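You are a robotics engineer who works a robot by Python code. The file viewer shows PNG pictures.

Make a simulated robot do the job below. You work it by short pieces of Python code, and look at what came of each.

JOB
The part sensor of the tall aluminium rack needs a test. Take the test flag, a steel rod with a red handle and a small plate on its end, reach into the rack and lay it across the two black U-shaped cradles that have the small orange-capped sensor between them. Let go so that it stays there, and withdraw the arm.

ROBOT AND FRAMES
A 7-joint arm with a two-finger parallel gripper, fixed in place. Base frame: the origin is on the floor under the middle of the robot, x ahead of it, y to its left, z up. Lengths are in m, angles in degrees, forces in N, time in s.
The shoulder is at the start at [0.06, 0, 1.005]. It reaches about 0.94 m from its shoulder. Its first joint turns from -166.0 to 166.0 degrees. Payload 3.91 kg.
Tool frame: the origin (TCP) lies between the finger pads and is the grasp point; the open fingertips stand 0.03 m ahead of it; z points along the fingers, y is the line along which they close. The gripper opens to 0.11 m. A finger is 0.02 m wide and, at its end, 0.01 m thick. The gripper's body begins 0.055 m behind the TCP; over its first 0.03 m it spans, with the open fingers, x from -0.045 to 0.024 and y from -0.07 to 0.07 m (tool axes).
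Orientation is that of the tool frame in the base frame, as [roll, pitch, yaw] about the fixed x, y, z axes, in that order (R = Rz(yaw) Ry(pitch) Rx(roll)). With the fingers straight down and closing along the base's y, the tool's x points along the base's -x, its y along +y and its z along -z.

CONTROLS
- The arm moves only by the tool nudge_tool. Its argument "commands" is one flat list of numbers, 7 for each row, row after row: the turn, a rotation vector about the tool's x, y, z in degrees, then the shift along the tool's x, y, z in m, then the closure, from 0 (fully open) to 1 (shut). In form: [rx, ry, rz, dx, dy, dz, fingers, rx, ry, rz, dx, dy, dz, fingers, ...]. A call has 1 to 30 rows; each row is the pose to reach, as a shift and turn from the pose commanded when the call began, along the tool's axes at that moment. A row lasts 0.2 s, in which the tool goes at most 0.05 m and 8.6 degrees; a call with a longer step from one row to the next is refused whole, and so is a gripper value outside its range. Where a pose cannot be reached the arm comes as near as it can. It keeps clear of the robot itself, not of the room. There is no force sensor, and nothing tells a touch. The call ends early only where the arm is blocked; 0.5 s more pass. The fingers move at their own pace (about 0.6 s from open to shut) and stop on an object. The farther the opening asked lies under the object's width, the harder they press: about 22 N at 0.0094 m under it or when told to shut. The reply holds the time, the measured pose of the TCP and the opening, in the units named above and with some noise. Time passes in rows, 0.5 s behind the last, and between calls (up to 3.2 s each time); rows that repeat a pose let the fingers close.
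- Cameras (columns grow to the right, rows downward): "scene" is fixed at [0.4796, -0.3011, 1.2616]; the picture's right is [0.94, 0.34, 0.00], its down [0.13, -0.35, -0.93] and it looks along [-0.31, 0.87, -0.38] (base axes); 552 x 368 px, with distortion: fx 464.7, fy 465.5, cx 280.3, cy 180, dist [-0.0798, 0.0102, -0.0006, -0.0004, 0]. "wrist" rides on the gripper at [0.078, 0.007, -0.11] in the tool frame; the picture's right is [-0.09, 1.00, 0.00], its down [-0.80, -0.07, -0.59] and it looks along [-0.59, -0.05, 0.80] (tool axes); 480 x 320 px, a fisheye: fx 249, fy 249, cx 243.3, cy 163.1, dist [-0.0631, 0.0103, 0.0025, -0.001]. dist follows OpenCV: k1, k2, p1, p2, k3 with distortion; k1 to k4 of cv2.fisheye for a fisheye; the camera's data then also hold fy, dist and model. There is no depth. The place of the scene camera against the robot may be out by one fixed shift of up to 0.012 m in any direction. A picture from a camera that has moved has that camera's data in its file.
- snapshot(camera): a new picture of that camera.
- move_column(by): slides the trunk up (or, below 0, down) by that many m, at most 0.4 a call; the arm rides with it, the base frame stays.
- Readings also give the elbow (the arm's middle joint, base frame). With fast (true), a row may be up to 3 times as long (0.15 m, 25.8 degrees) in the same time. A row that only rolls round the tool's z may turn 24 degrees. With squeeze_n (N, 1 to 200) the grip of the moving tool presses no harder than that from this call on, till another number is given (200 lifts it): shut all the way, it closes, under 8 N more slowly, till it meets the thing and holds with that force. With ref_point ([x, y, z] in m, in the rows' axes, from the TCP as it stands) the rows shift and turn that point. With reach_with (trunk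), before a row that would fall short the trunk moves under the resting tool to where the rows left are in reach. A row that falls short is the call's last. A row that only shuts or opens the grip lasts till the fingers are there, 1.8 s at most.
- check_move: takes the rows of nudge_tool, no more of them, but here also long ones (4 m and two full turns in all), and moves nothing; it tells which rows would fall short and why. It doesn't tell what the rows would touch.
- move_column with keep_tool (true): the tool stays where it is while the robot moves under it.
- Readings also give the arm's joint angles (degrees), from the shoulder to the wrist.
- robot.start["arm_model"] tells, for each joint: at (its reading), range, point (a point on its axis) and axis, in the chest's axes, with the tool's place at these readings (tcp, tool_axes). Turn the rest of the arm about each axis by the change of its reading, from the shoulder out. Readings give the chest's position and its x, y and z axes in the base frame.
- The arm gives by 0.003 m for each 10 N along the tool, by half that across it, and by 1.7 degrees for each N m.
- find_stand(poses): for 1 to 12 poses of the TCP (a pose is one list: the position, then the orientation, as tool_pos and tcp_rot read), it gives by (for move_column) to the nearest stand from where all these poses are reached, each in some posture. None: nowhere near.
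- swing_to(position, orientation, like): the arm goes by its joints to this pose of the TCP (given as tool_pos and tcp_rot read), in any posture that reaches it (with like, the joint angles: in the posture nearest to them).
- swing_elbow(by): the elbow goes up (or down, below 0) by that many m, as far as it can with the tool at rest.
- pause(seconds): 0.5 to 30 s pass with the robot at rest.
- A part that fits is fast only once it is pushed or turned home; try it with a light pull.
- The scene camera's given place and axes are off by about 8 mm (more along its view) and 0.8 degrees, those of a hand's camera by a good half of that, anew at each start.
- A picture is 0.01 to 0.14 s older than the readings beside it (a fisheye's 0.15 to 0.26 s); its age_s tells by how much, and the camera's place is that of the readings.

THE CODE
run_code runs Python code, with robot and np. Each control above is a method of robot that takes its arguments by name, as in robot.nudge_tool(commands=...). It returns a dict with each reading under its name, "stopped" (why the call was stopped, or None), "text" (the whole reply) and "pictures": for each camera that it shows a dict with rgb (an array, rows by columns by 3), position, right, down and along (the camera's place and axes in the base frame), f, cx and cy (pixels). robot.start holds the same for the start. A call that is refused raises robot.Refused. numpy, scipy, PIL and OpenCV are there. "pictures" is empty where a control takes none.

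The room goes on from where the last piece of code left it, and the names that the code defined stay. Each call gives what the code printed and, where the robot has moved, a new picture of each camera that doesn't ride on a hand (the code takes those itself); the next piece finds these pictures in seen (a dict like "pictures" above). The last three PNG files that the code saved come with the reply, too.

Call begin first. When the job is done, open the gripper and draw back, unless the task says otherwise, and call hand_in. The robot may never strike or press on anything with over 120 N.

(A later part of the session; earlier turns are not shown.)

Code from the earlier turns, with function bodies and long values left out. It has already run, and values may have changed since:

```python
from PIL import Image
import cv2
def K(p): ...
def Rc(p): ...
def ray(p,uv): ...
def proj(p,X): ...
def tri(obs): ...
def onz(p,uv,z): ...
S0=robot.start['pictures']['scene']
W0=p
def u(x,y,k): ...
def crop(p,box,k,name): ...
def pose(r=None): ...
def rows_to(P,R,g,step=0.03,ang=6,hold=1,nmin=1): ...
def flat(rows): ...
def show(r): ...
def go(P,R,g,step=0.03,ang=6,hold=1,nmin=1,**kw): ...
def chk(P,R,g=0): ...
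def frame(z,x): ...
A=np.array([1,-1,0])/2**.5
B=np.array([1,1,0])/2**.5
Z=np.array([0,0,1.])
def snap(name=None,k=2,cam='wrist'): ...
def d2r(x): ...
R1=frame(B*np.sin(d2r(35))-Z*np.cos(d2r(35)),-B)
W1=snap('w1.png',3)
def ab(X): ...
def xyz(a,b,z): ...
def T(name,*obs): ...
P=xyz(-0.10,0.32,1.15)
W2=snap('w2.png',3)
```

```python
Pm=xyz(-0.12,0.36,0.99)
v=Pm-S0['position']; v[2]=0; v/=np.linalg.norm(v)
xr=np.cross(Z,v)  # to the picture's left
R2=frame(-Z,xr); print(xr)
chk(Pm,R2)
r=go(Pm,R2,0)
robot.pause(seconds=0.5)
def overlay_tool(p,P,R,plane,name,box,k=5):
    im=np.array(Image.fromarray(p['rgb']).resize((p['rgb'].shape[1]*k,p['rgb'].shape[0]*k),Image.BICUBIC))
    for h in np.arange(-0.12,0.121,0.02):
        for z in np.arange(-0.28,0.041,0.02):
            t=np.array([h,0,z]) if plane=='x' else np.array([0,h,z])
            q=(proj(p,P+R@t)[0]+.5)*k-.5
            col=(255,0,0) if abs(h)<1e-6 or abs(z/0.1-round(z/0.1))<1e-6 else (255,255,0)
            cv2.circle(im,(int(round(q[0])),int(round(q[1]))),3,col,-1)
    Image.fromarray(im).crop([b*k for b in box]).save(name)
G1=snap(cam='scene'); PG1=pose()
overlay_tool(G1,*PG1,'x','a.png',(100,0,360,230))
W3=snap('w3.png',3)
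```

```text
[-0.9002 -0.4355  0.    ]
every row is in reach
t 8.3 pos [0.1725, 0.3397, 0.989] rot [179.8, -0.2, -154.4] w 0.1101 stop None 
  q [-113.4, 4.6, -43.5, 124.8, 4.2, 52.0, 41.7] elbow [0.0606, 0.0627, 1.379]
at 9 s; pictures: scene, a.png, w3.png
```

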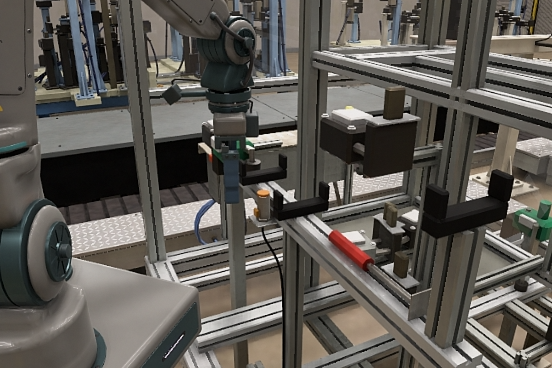

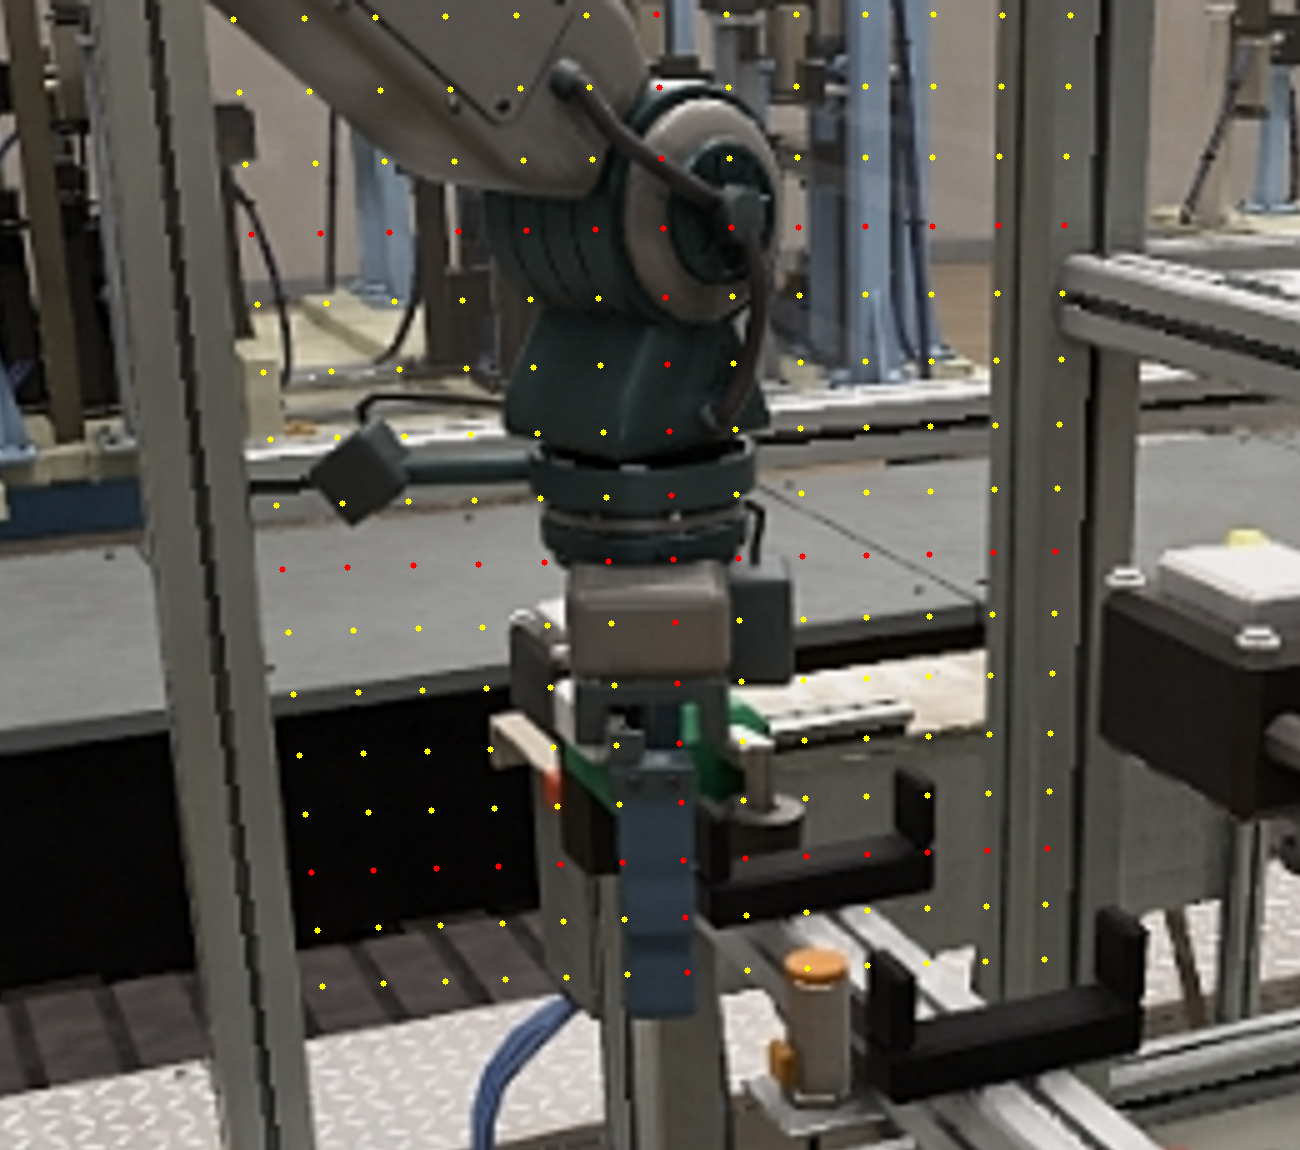

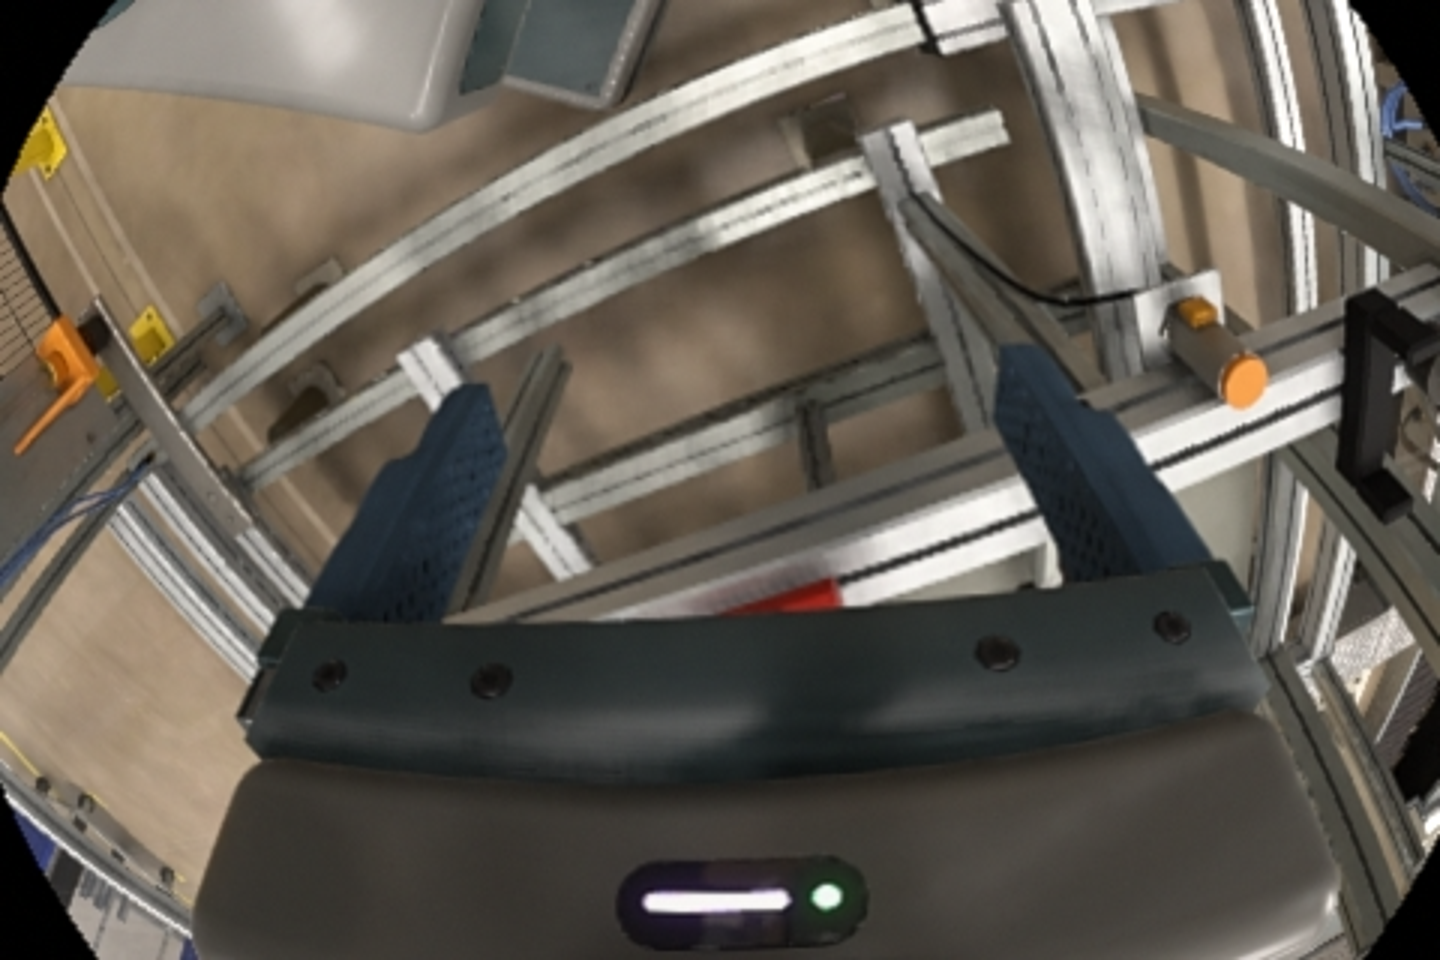

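```python
R3=frame(-Z,-v)
chk(Pm,R3)
r=go(Pm,R3,0,ang=8)
robot.pause(seconds=0.5)
G2=snap(cam='scene'); PG2=pose()
overlay_tool(G2,*PG2,'y','a.png',(100,0,360,230))
W4=snap('w4.png',3)
```

```text
every row is in reach
t 11.5 pos [0.1682, 0.3385, 0.9919] rot [179.9, -0.2, -64.1] w 0.1101 stop None 
  q [-104.2, 3.4, -33.0, 125.1, 2.2, 52.2, -46.0] elbow [0.0671, 0.0573, 1.3812]
at 12 s; pictures: scene, a.png, w4.png
```

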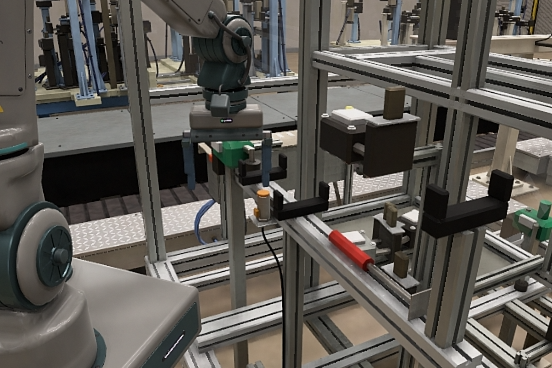

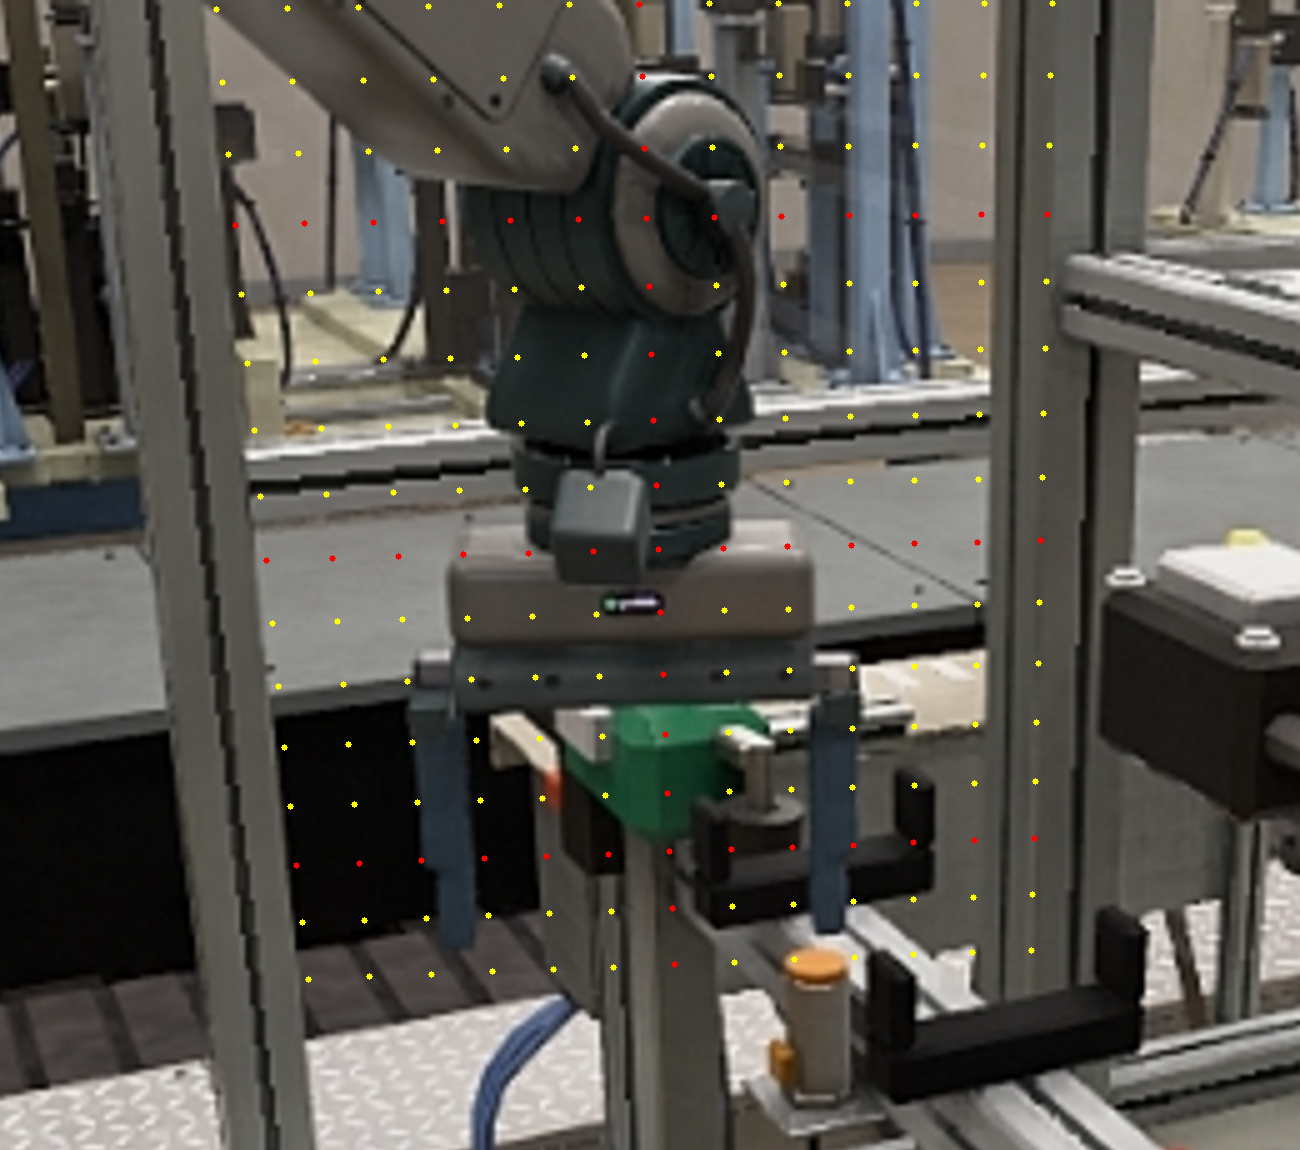

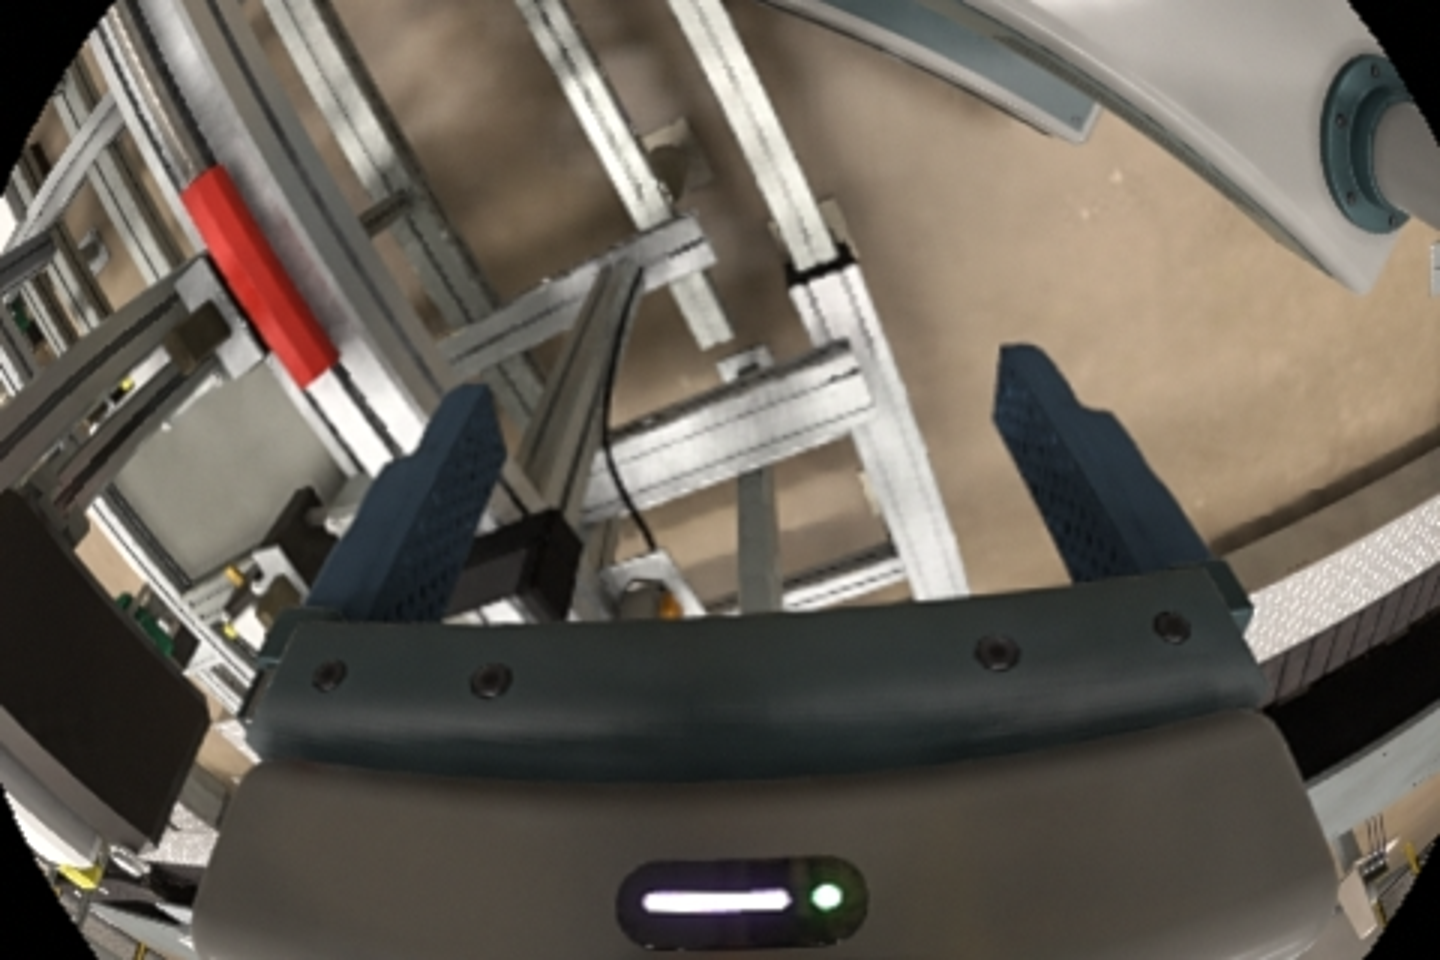

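```python
def tilt(th,ph=0,xs=1):
    # th: lean toward robot (about a); ph: lean of the hand toward -a (about closing axis)
    z=B*np.sin(d2r(th))-Z*np.cos(d2r(th))
    z2=z*np.cos(d2r(ph))+A*np.sin(d2r(ph))
    x=A*np.cos(d2r(ph))-z*np.sin(d2r(ph))
    return frame(z2,xs*x)
R4=tilt(35)
P4=xyz(-0.04,0.425,0.93)
chk(P4,R4)
r=go(P4,R4,0)
robot.pause(seconds=0.5)
W5=snap('w5.png',3); PW5=pose()
P5=xyz(0.08,0.425,0.92)
chk(P5,R4)
r=go(P5,R4,0)
robot.pause(seconds=0.5)
W6=snap('w6.png',3); PW6=pose()
```

```text
every row is in reach
t 14.7 pos [0.2736, 0.3289, 0.9303] rot [-145.2, 0.0, -45.0] w 0.1101 stop None 
  q [-129.8, 13.1, -72.8, 144.9, -50.0, -4.4, -22.9] elbow [0.0267, 0.096, 1.3698]
would fall short: row 2, 3 (row 2: joint 4 at its end (1 is at the shoulder); short by 0.02 m and 0.0 degrees; the last pose is in reach with the trunk moved by -0.05 m; with reach_with the robot looks for a place from which the rows are in reach)
t 16.2 pos [0.323, 0.2818, 0.9252] rot [-144.9, 0.0, -44.9] w 0.1101 stop None 
  q [-115.6, 11.9, -71.9, 146.8, -57.6, -11.6, -27.2] elbow [0.0552, 0.0969, 1.3724]
at 17 s; pictures: scene, w5.png, w6.png
```

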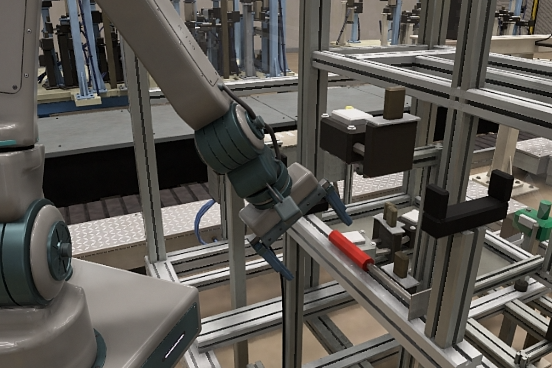

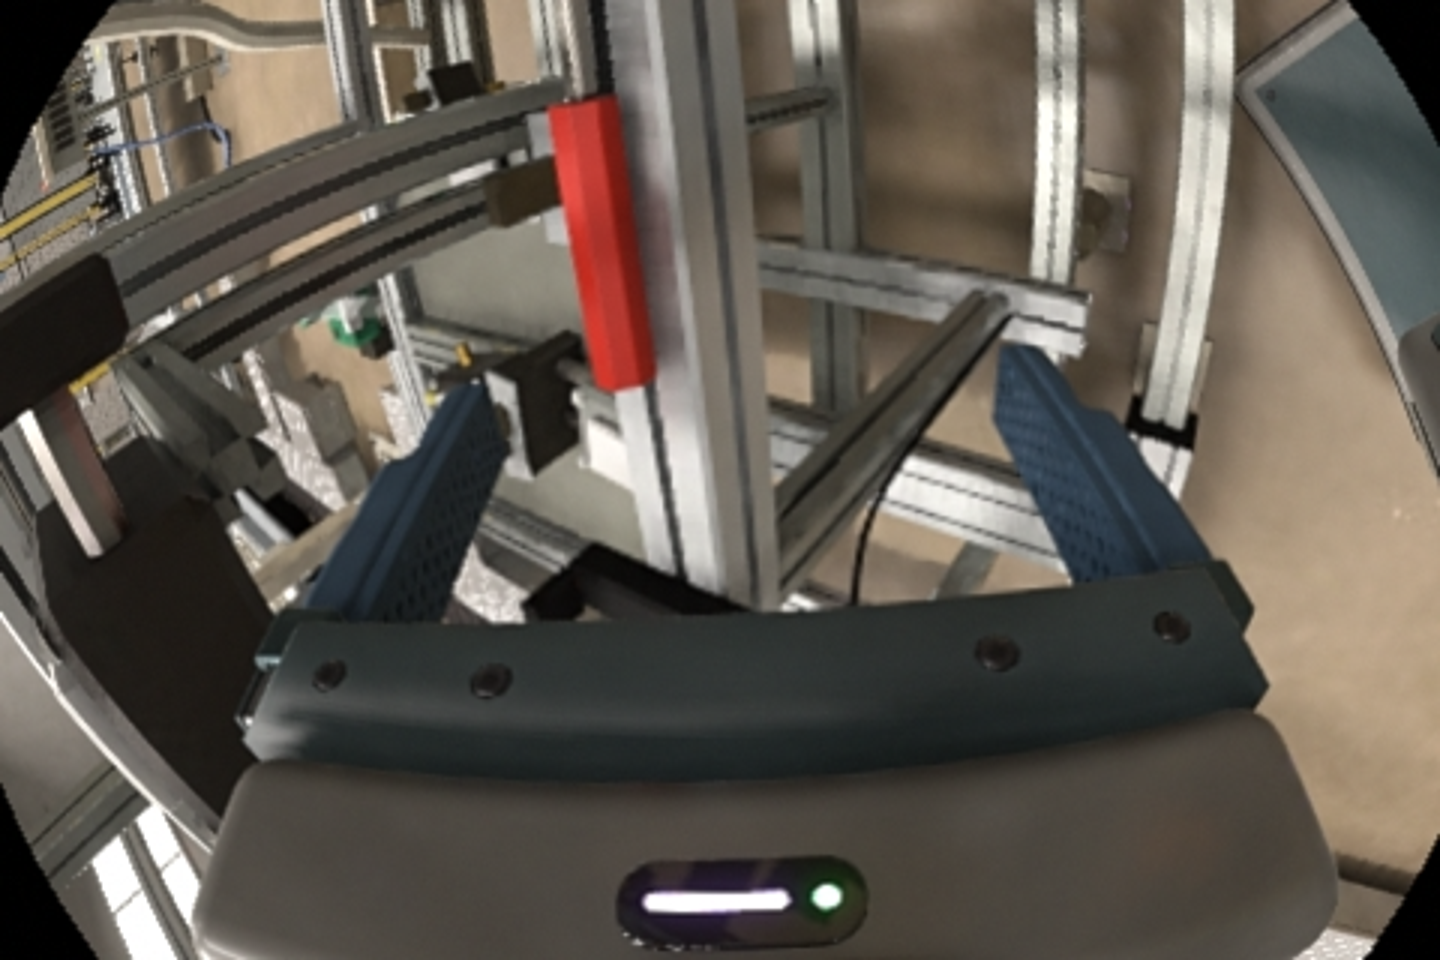

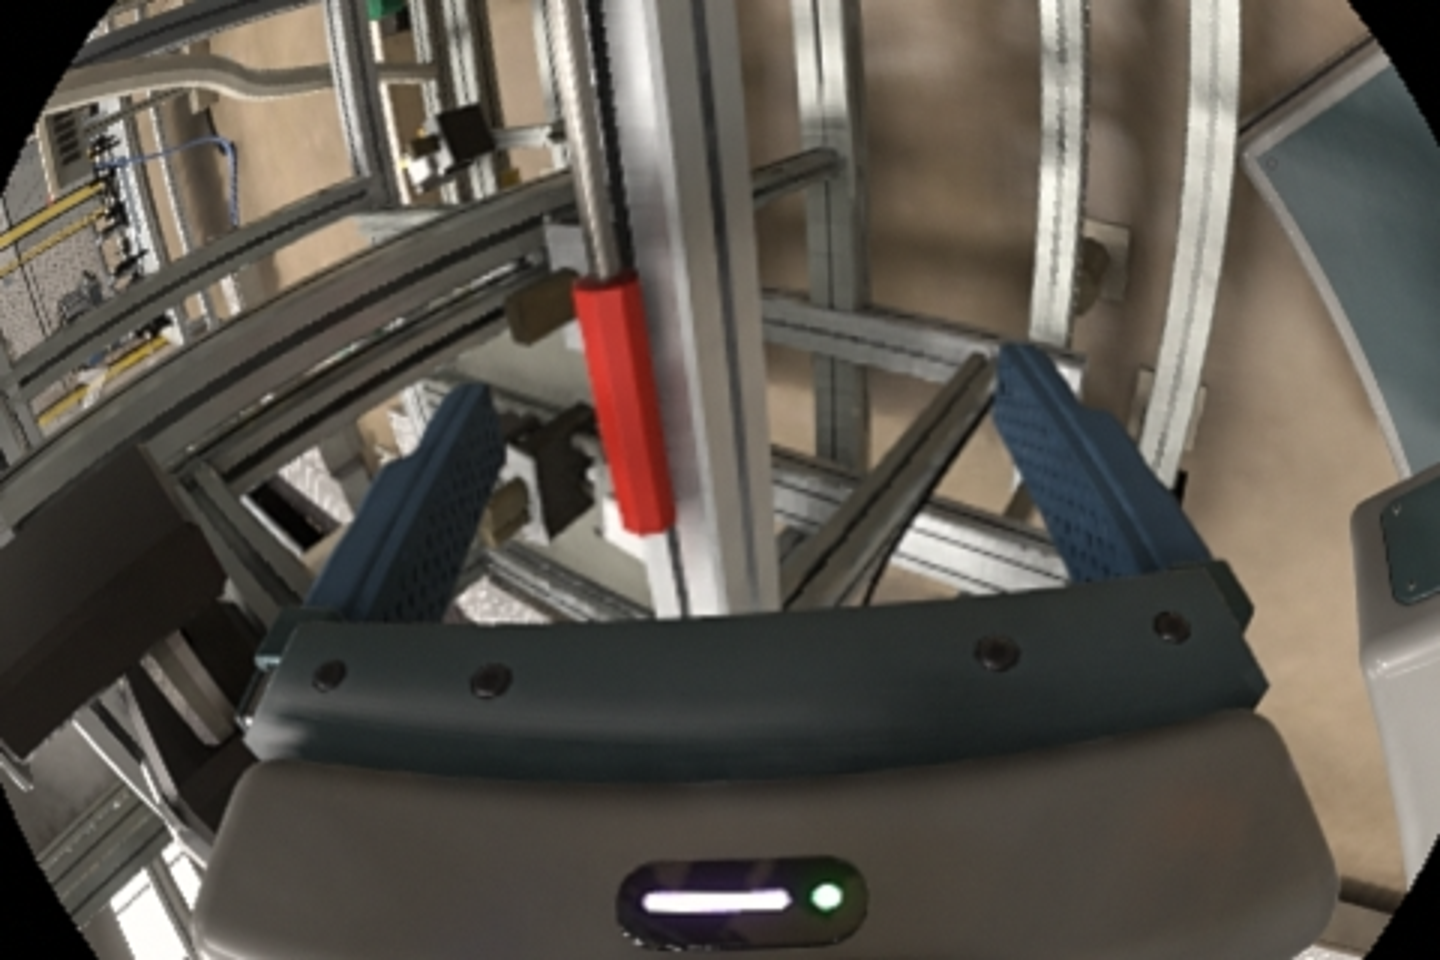

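```python
def cropm(p,box,k,name,pts=None,lines=None,gamma=1.0,grid=True):
    rgb=p['rgb']
    if gamma!=1: rgb=(255*(rgb/255.)**gamma).astype(np.uint8)
    im=Image.fromarray(rgb).crop(box); im=np.array(im.resize((im.width*k,im.height*k),Image.BICUBIC))
    def px(X): return (proj(p,X)-np.array(box[:2])+.5)*k-.5
    if pts is not None:
        for q in px(pts): cv2.circle(im,(int(round(q[0])),int(round(q[1]))),3,(0,255,0),-1)
    if lines is not None:
        for a,b in lines:
            q=px(np.linspace(a,b,12)); cv2.polylines(im,[np.round(q*16).astype(np.int32)],False,(0,255,255),1,cv2.LINE_AA,4)
    if name: Image.fromarray(im).save(name)
    return im
P,R=PW6
tips=[P+R@np.array([x,y,0.03]) for x in(-.01,.01) for y in(-.055,.055,-.065,.065)]
cropm(W6,(120,80,380,200),6,'a.png',pts=tips)
i1=cropm(W6,(180,80,240,190),10,None); i2=cropm(W5,(170,25,230,135),10,None)
Image.fromarray(np.hstack([i1,i2])).save('b.png')
cropm(S0,(320,220,440,330),12,'c.png')
```

```text
at 17 s; pictures: a.png, b.png, c.png
```

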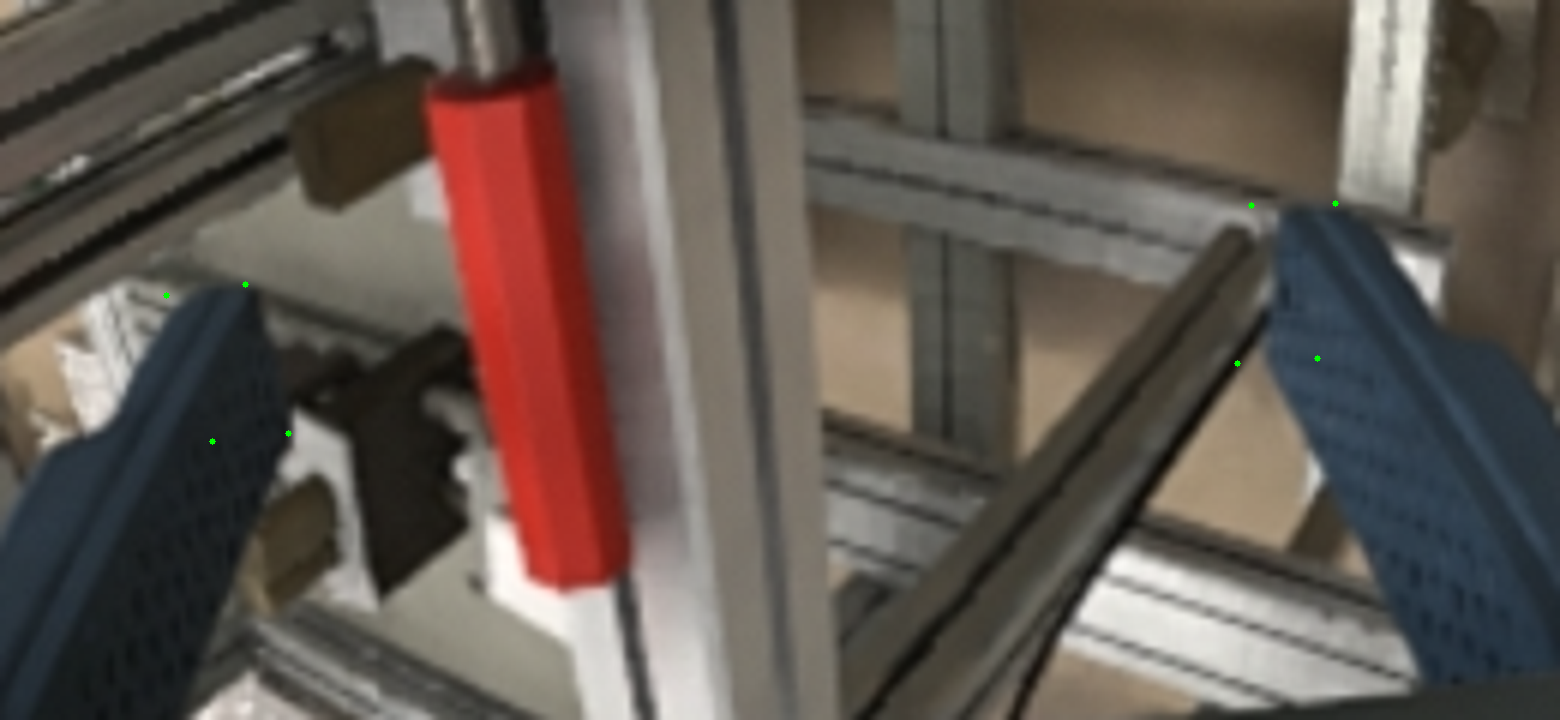

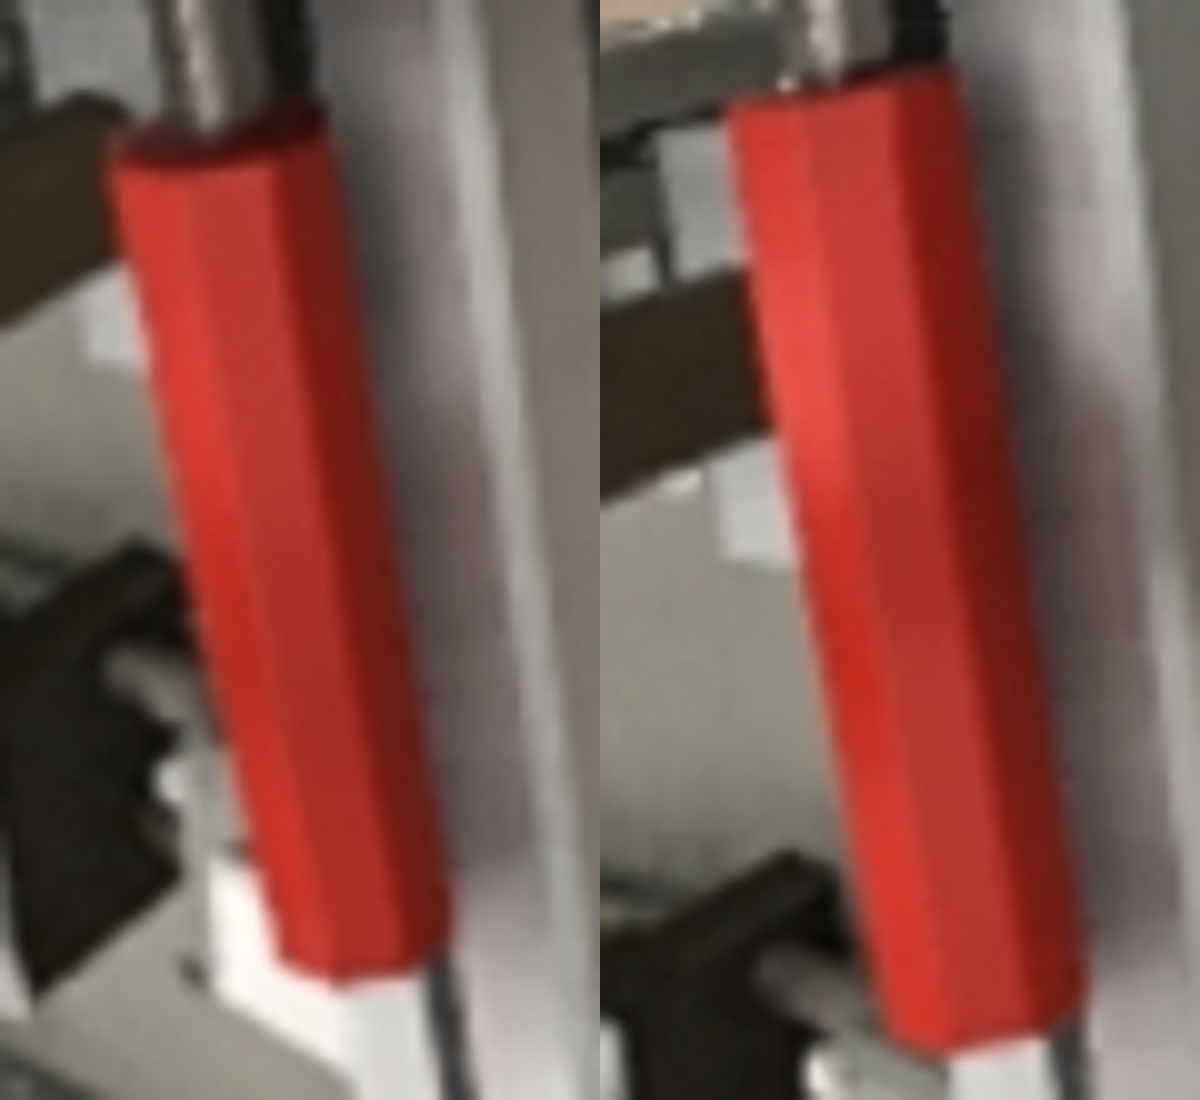

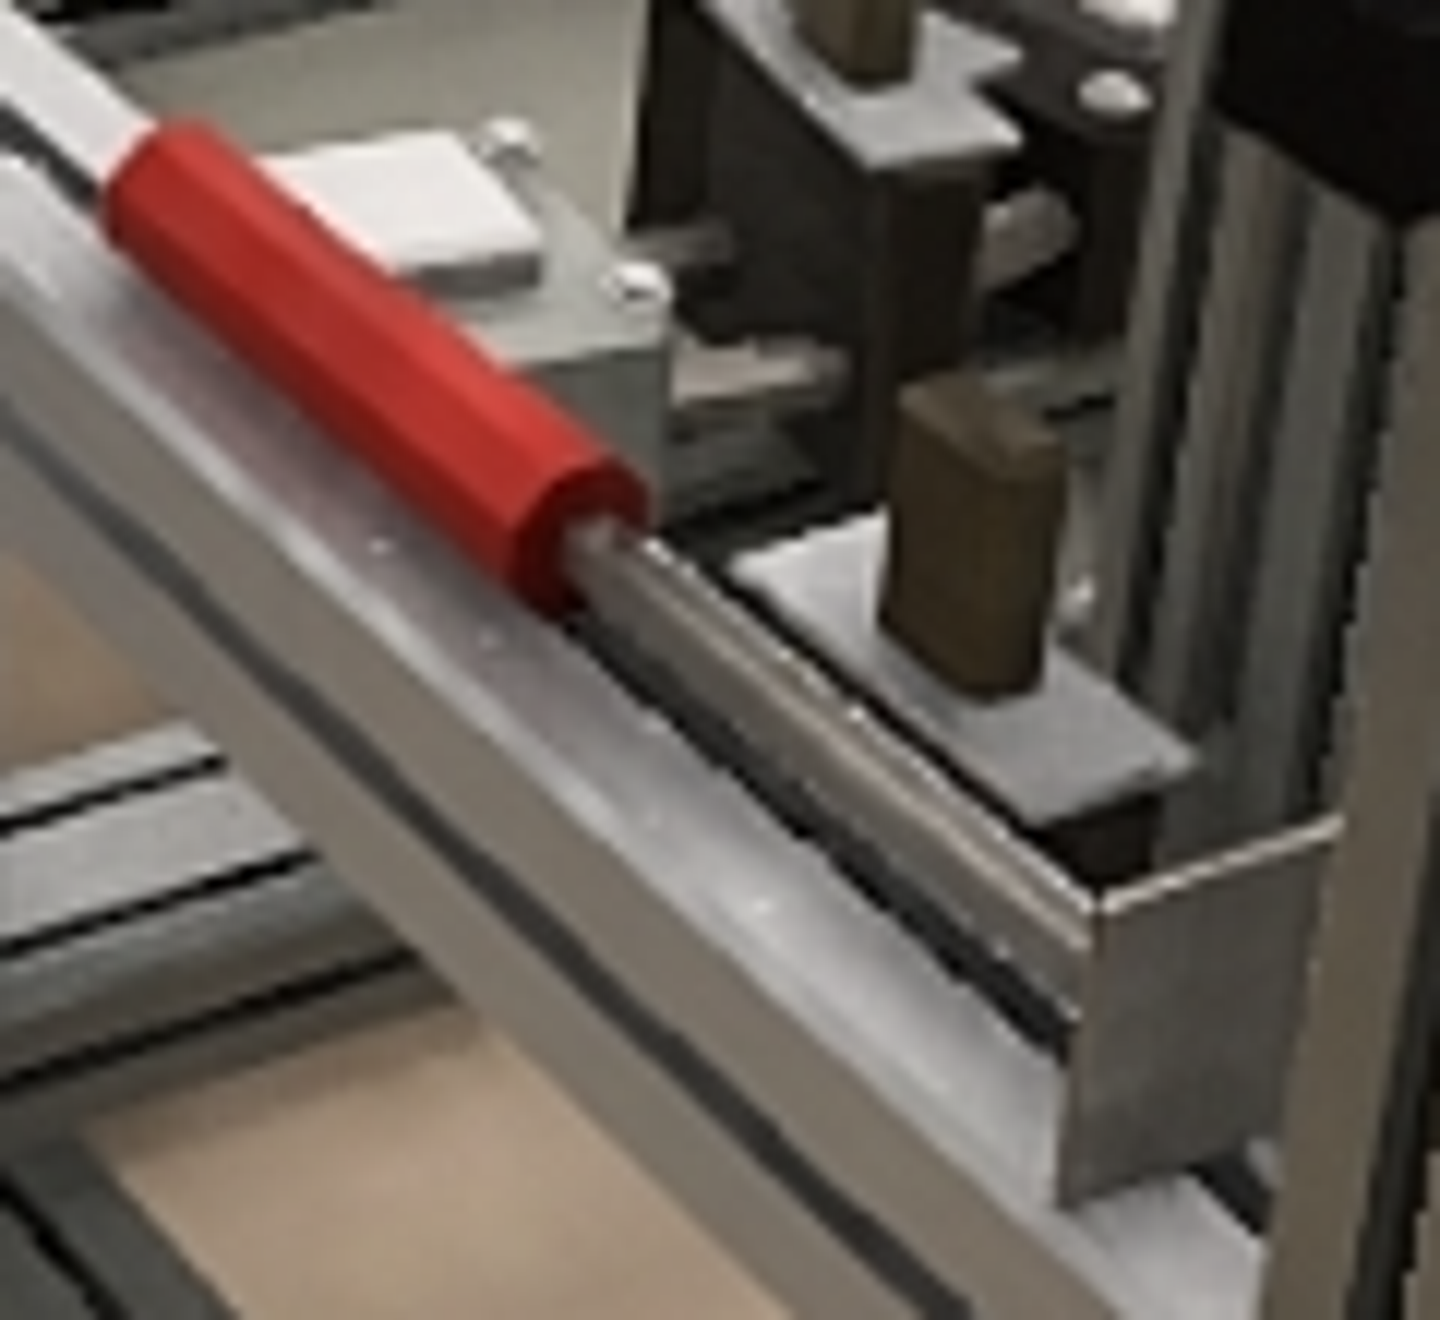

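```python
def sgo(P,R,g,**kw):
    t=robot.check_move(commands=flat(rows_to(P,R,g,0.04,8,0)))['text']
    if 'every row is in reach' not in t:
        print('NOT MOVED:',t); raise RuntimeError(t)
    return go(P,R,g,**kw)
r=sgo(xyz(0.095,0.45,0.925),tilt(20),0,step=0.02,ang=4)
robot.pause(seconds=0.5)
W7=snap('w7.png',3); PW7=pose(); G7=snap('g7.png',3,cam='scene')
```

```text
t 18.3 pos [0.3866, 0.25, 0.9257] rot [-159.8, -0.2, -44.9] w 0.1101 stop None 
  q [-93.5, 19.1, -64.9, 133.4, -127.4, -27.2, 32.4] elbow [0.0854, 0.1419, 1.3614]
at 19 s; pictures: scene, w7.png, g7.png
```

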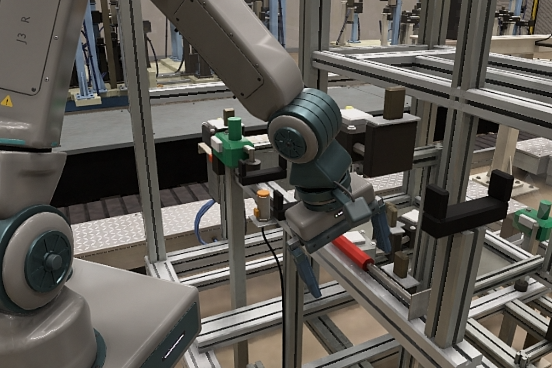

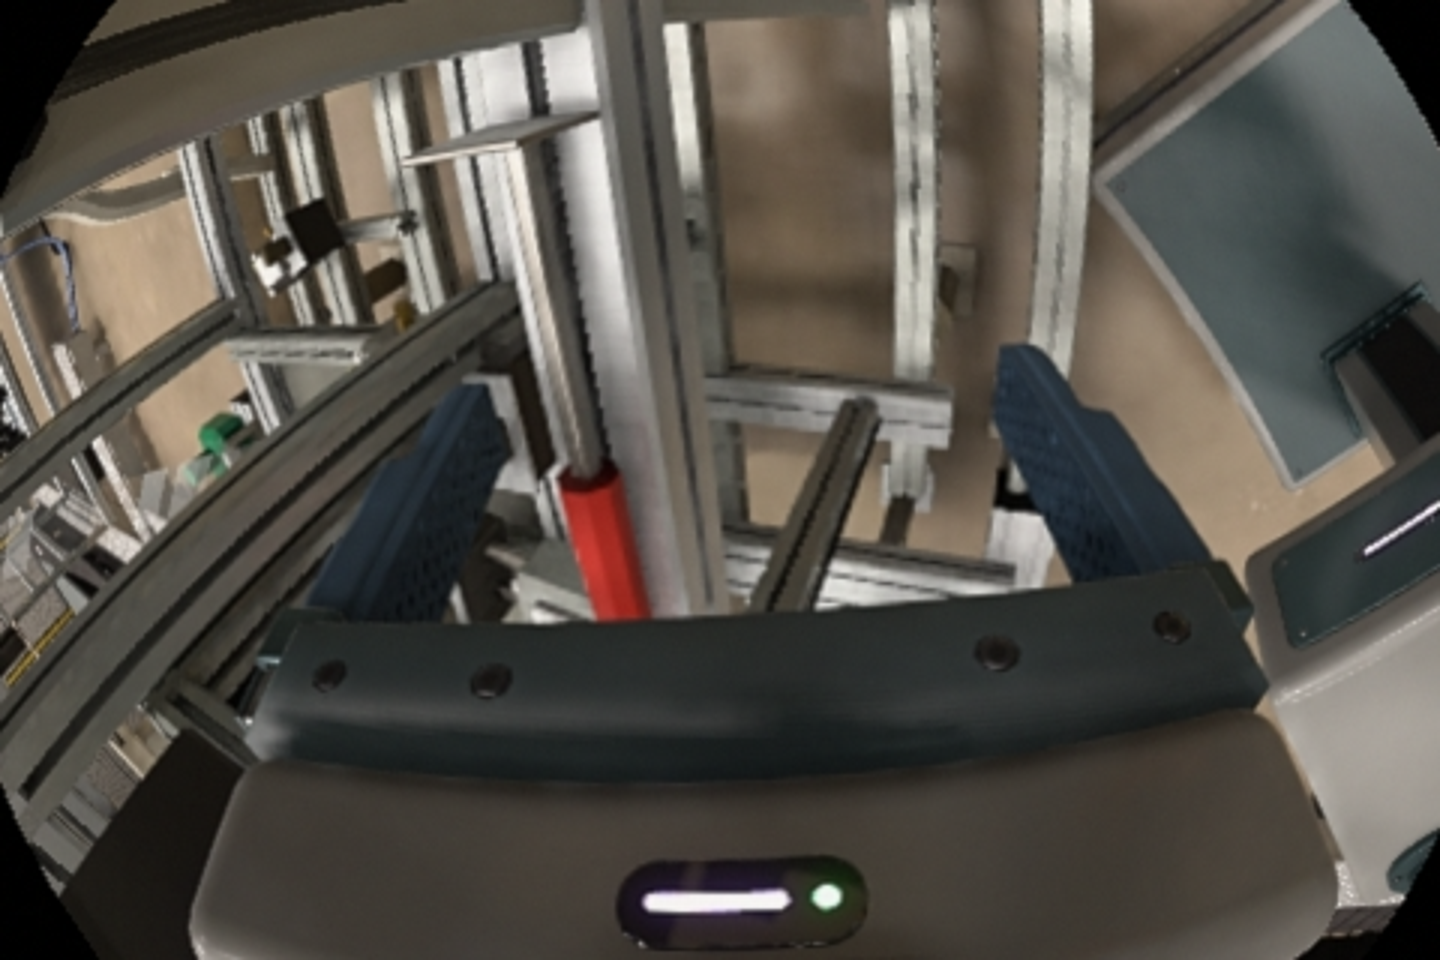

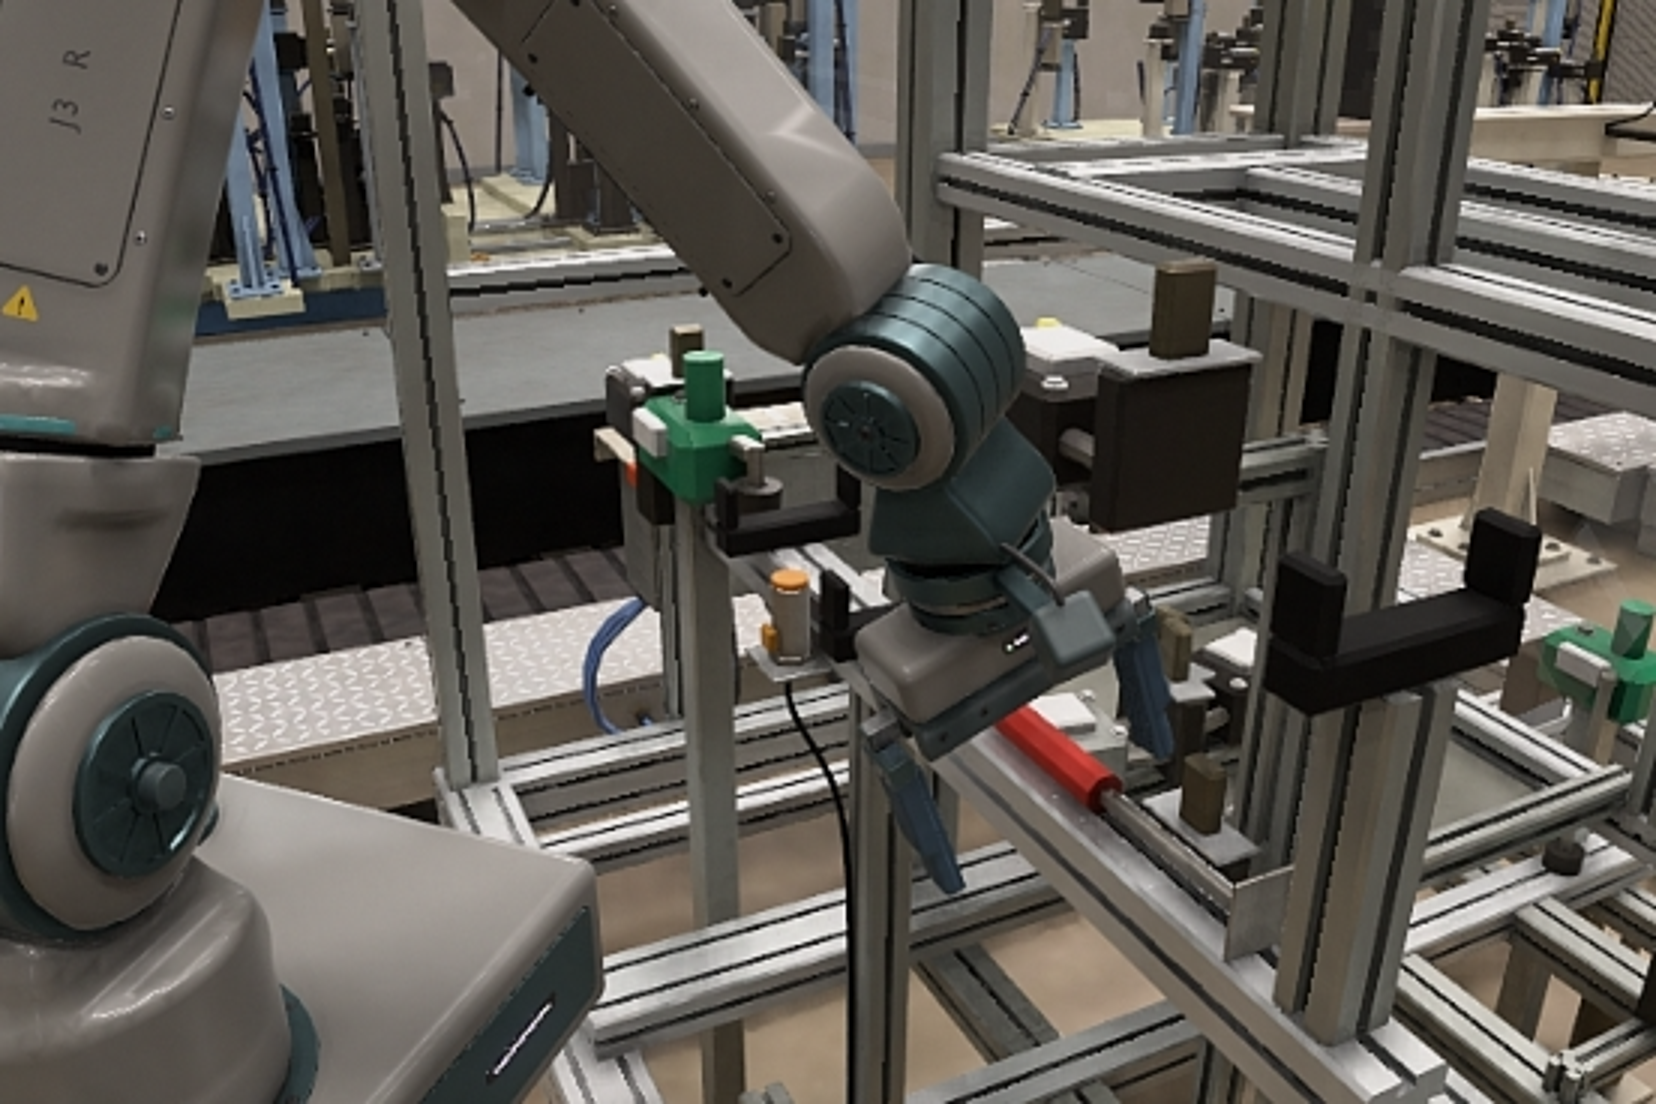

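```python
cropm(W7,(125,20,245,210),7,'a.png')
cropm(G7,(280,190,430,330),9,'b.png')
i1=cropm(W4,(50,45,130,135),9,None); i2=cropm(W2,(175,20,255,110),9,None)
Image.fromarray(np.hstack([i1,i2])).save('c.png')
def cen(p,f,near,rad=10):
    rgb=p['rgb'].astype(float); m=f(rgb)
    yy,xx=np.mgrid[:m.shape[0],:m.shape[1]]
    m=m&(np.hypot(xx-near[0],yy-near[1])<rad)
    return xx[m].mean(),yy[m].mean(),m.sum()
org=lambda c:(c[...,0]>205)&(c[...,0]-c[...,2]>100)
for n,p_,q in [('S0',S0,u(789,578,3)),('W0',W0,u(658,299,2)),('W1',W1,u(773,146,3)),('W2',W2,u(1087,114,3)),('W3',W3,u(1244,381,3))]:
    print(n,q,cen(p_,org,q,11))
```

```text
S0 (262.6666666666667, 192.33333333333334) (np.float64(262.6363636363636), np.float64(192.27272727272728), np.int64(33))
W0 (328.75, 149.25) (np.float64(329.29213483146066), np.float64(150.06741573033707), np.int64(89))
W1 (257.3333333333333, 48.333333333333336) (np.float64(257.3592233009709), np.float64(48.592233009708735), np.int64(103))
W2 (362.0, 37.666666666666664) (np.float64(362.37894736842105), np.float64(39.26315789473684), np.int64(95))
W3 (414.3333333333333, 126.66666666666667) (np.float64(415.0), np.float64(127.5), np.int64(164))
at 19 s; pictures: a.png, b.png, c.png
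```

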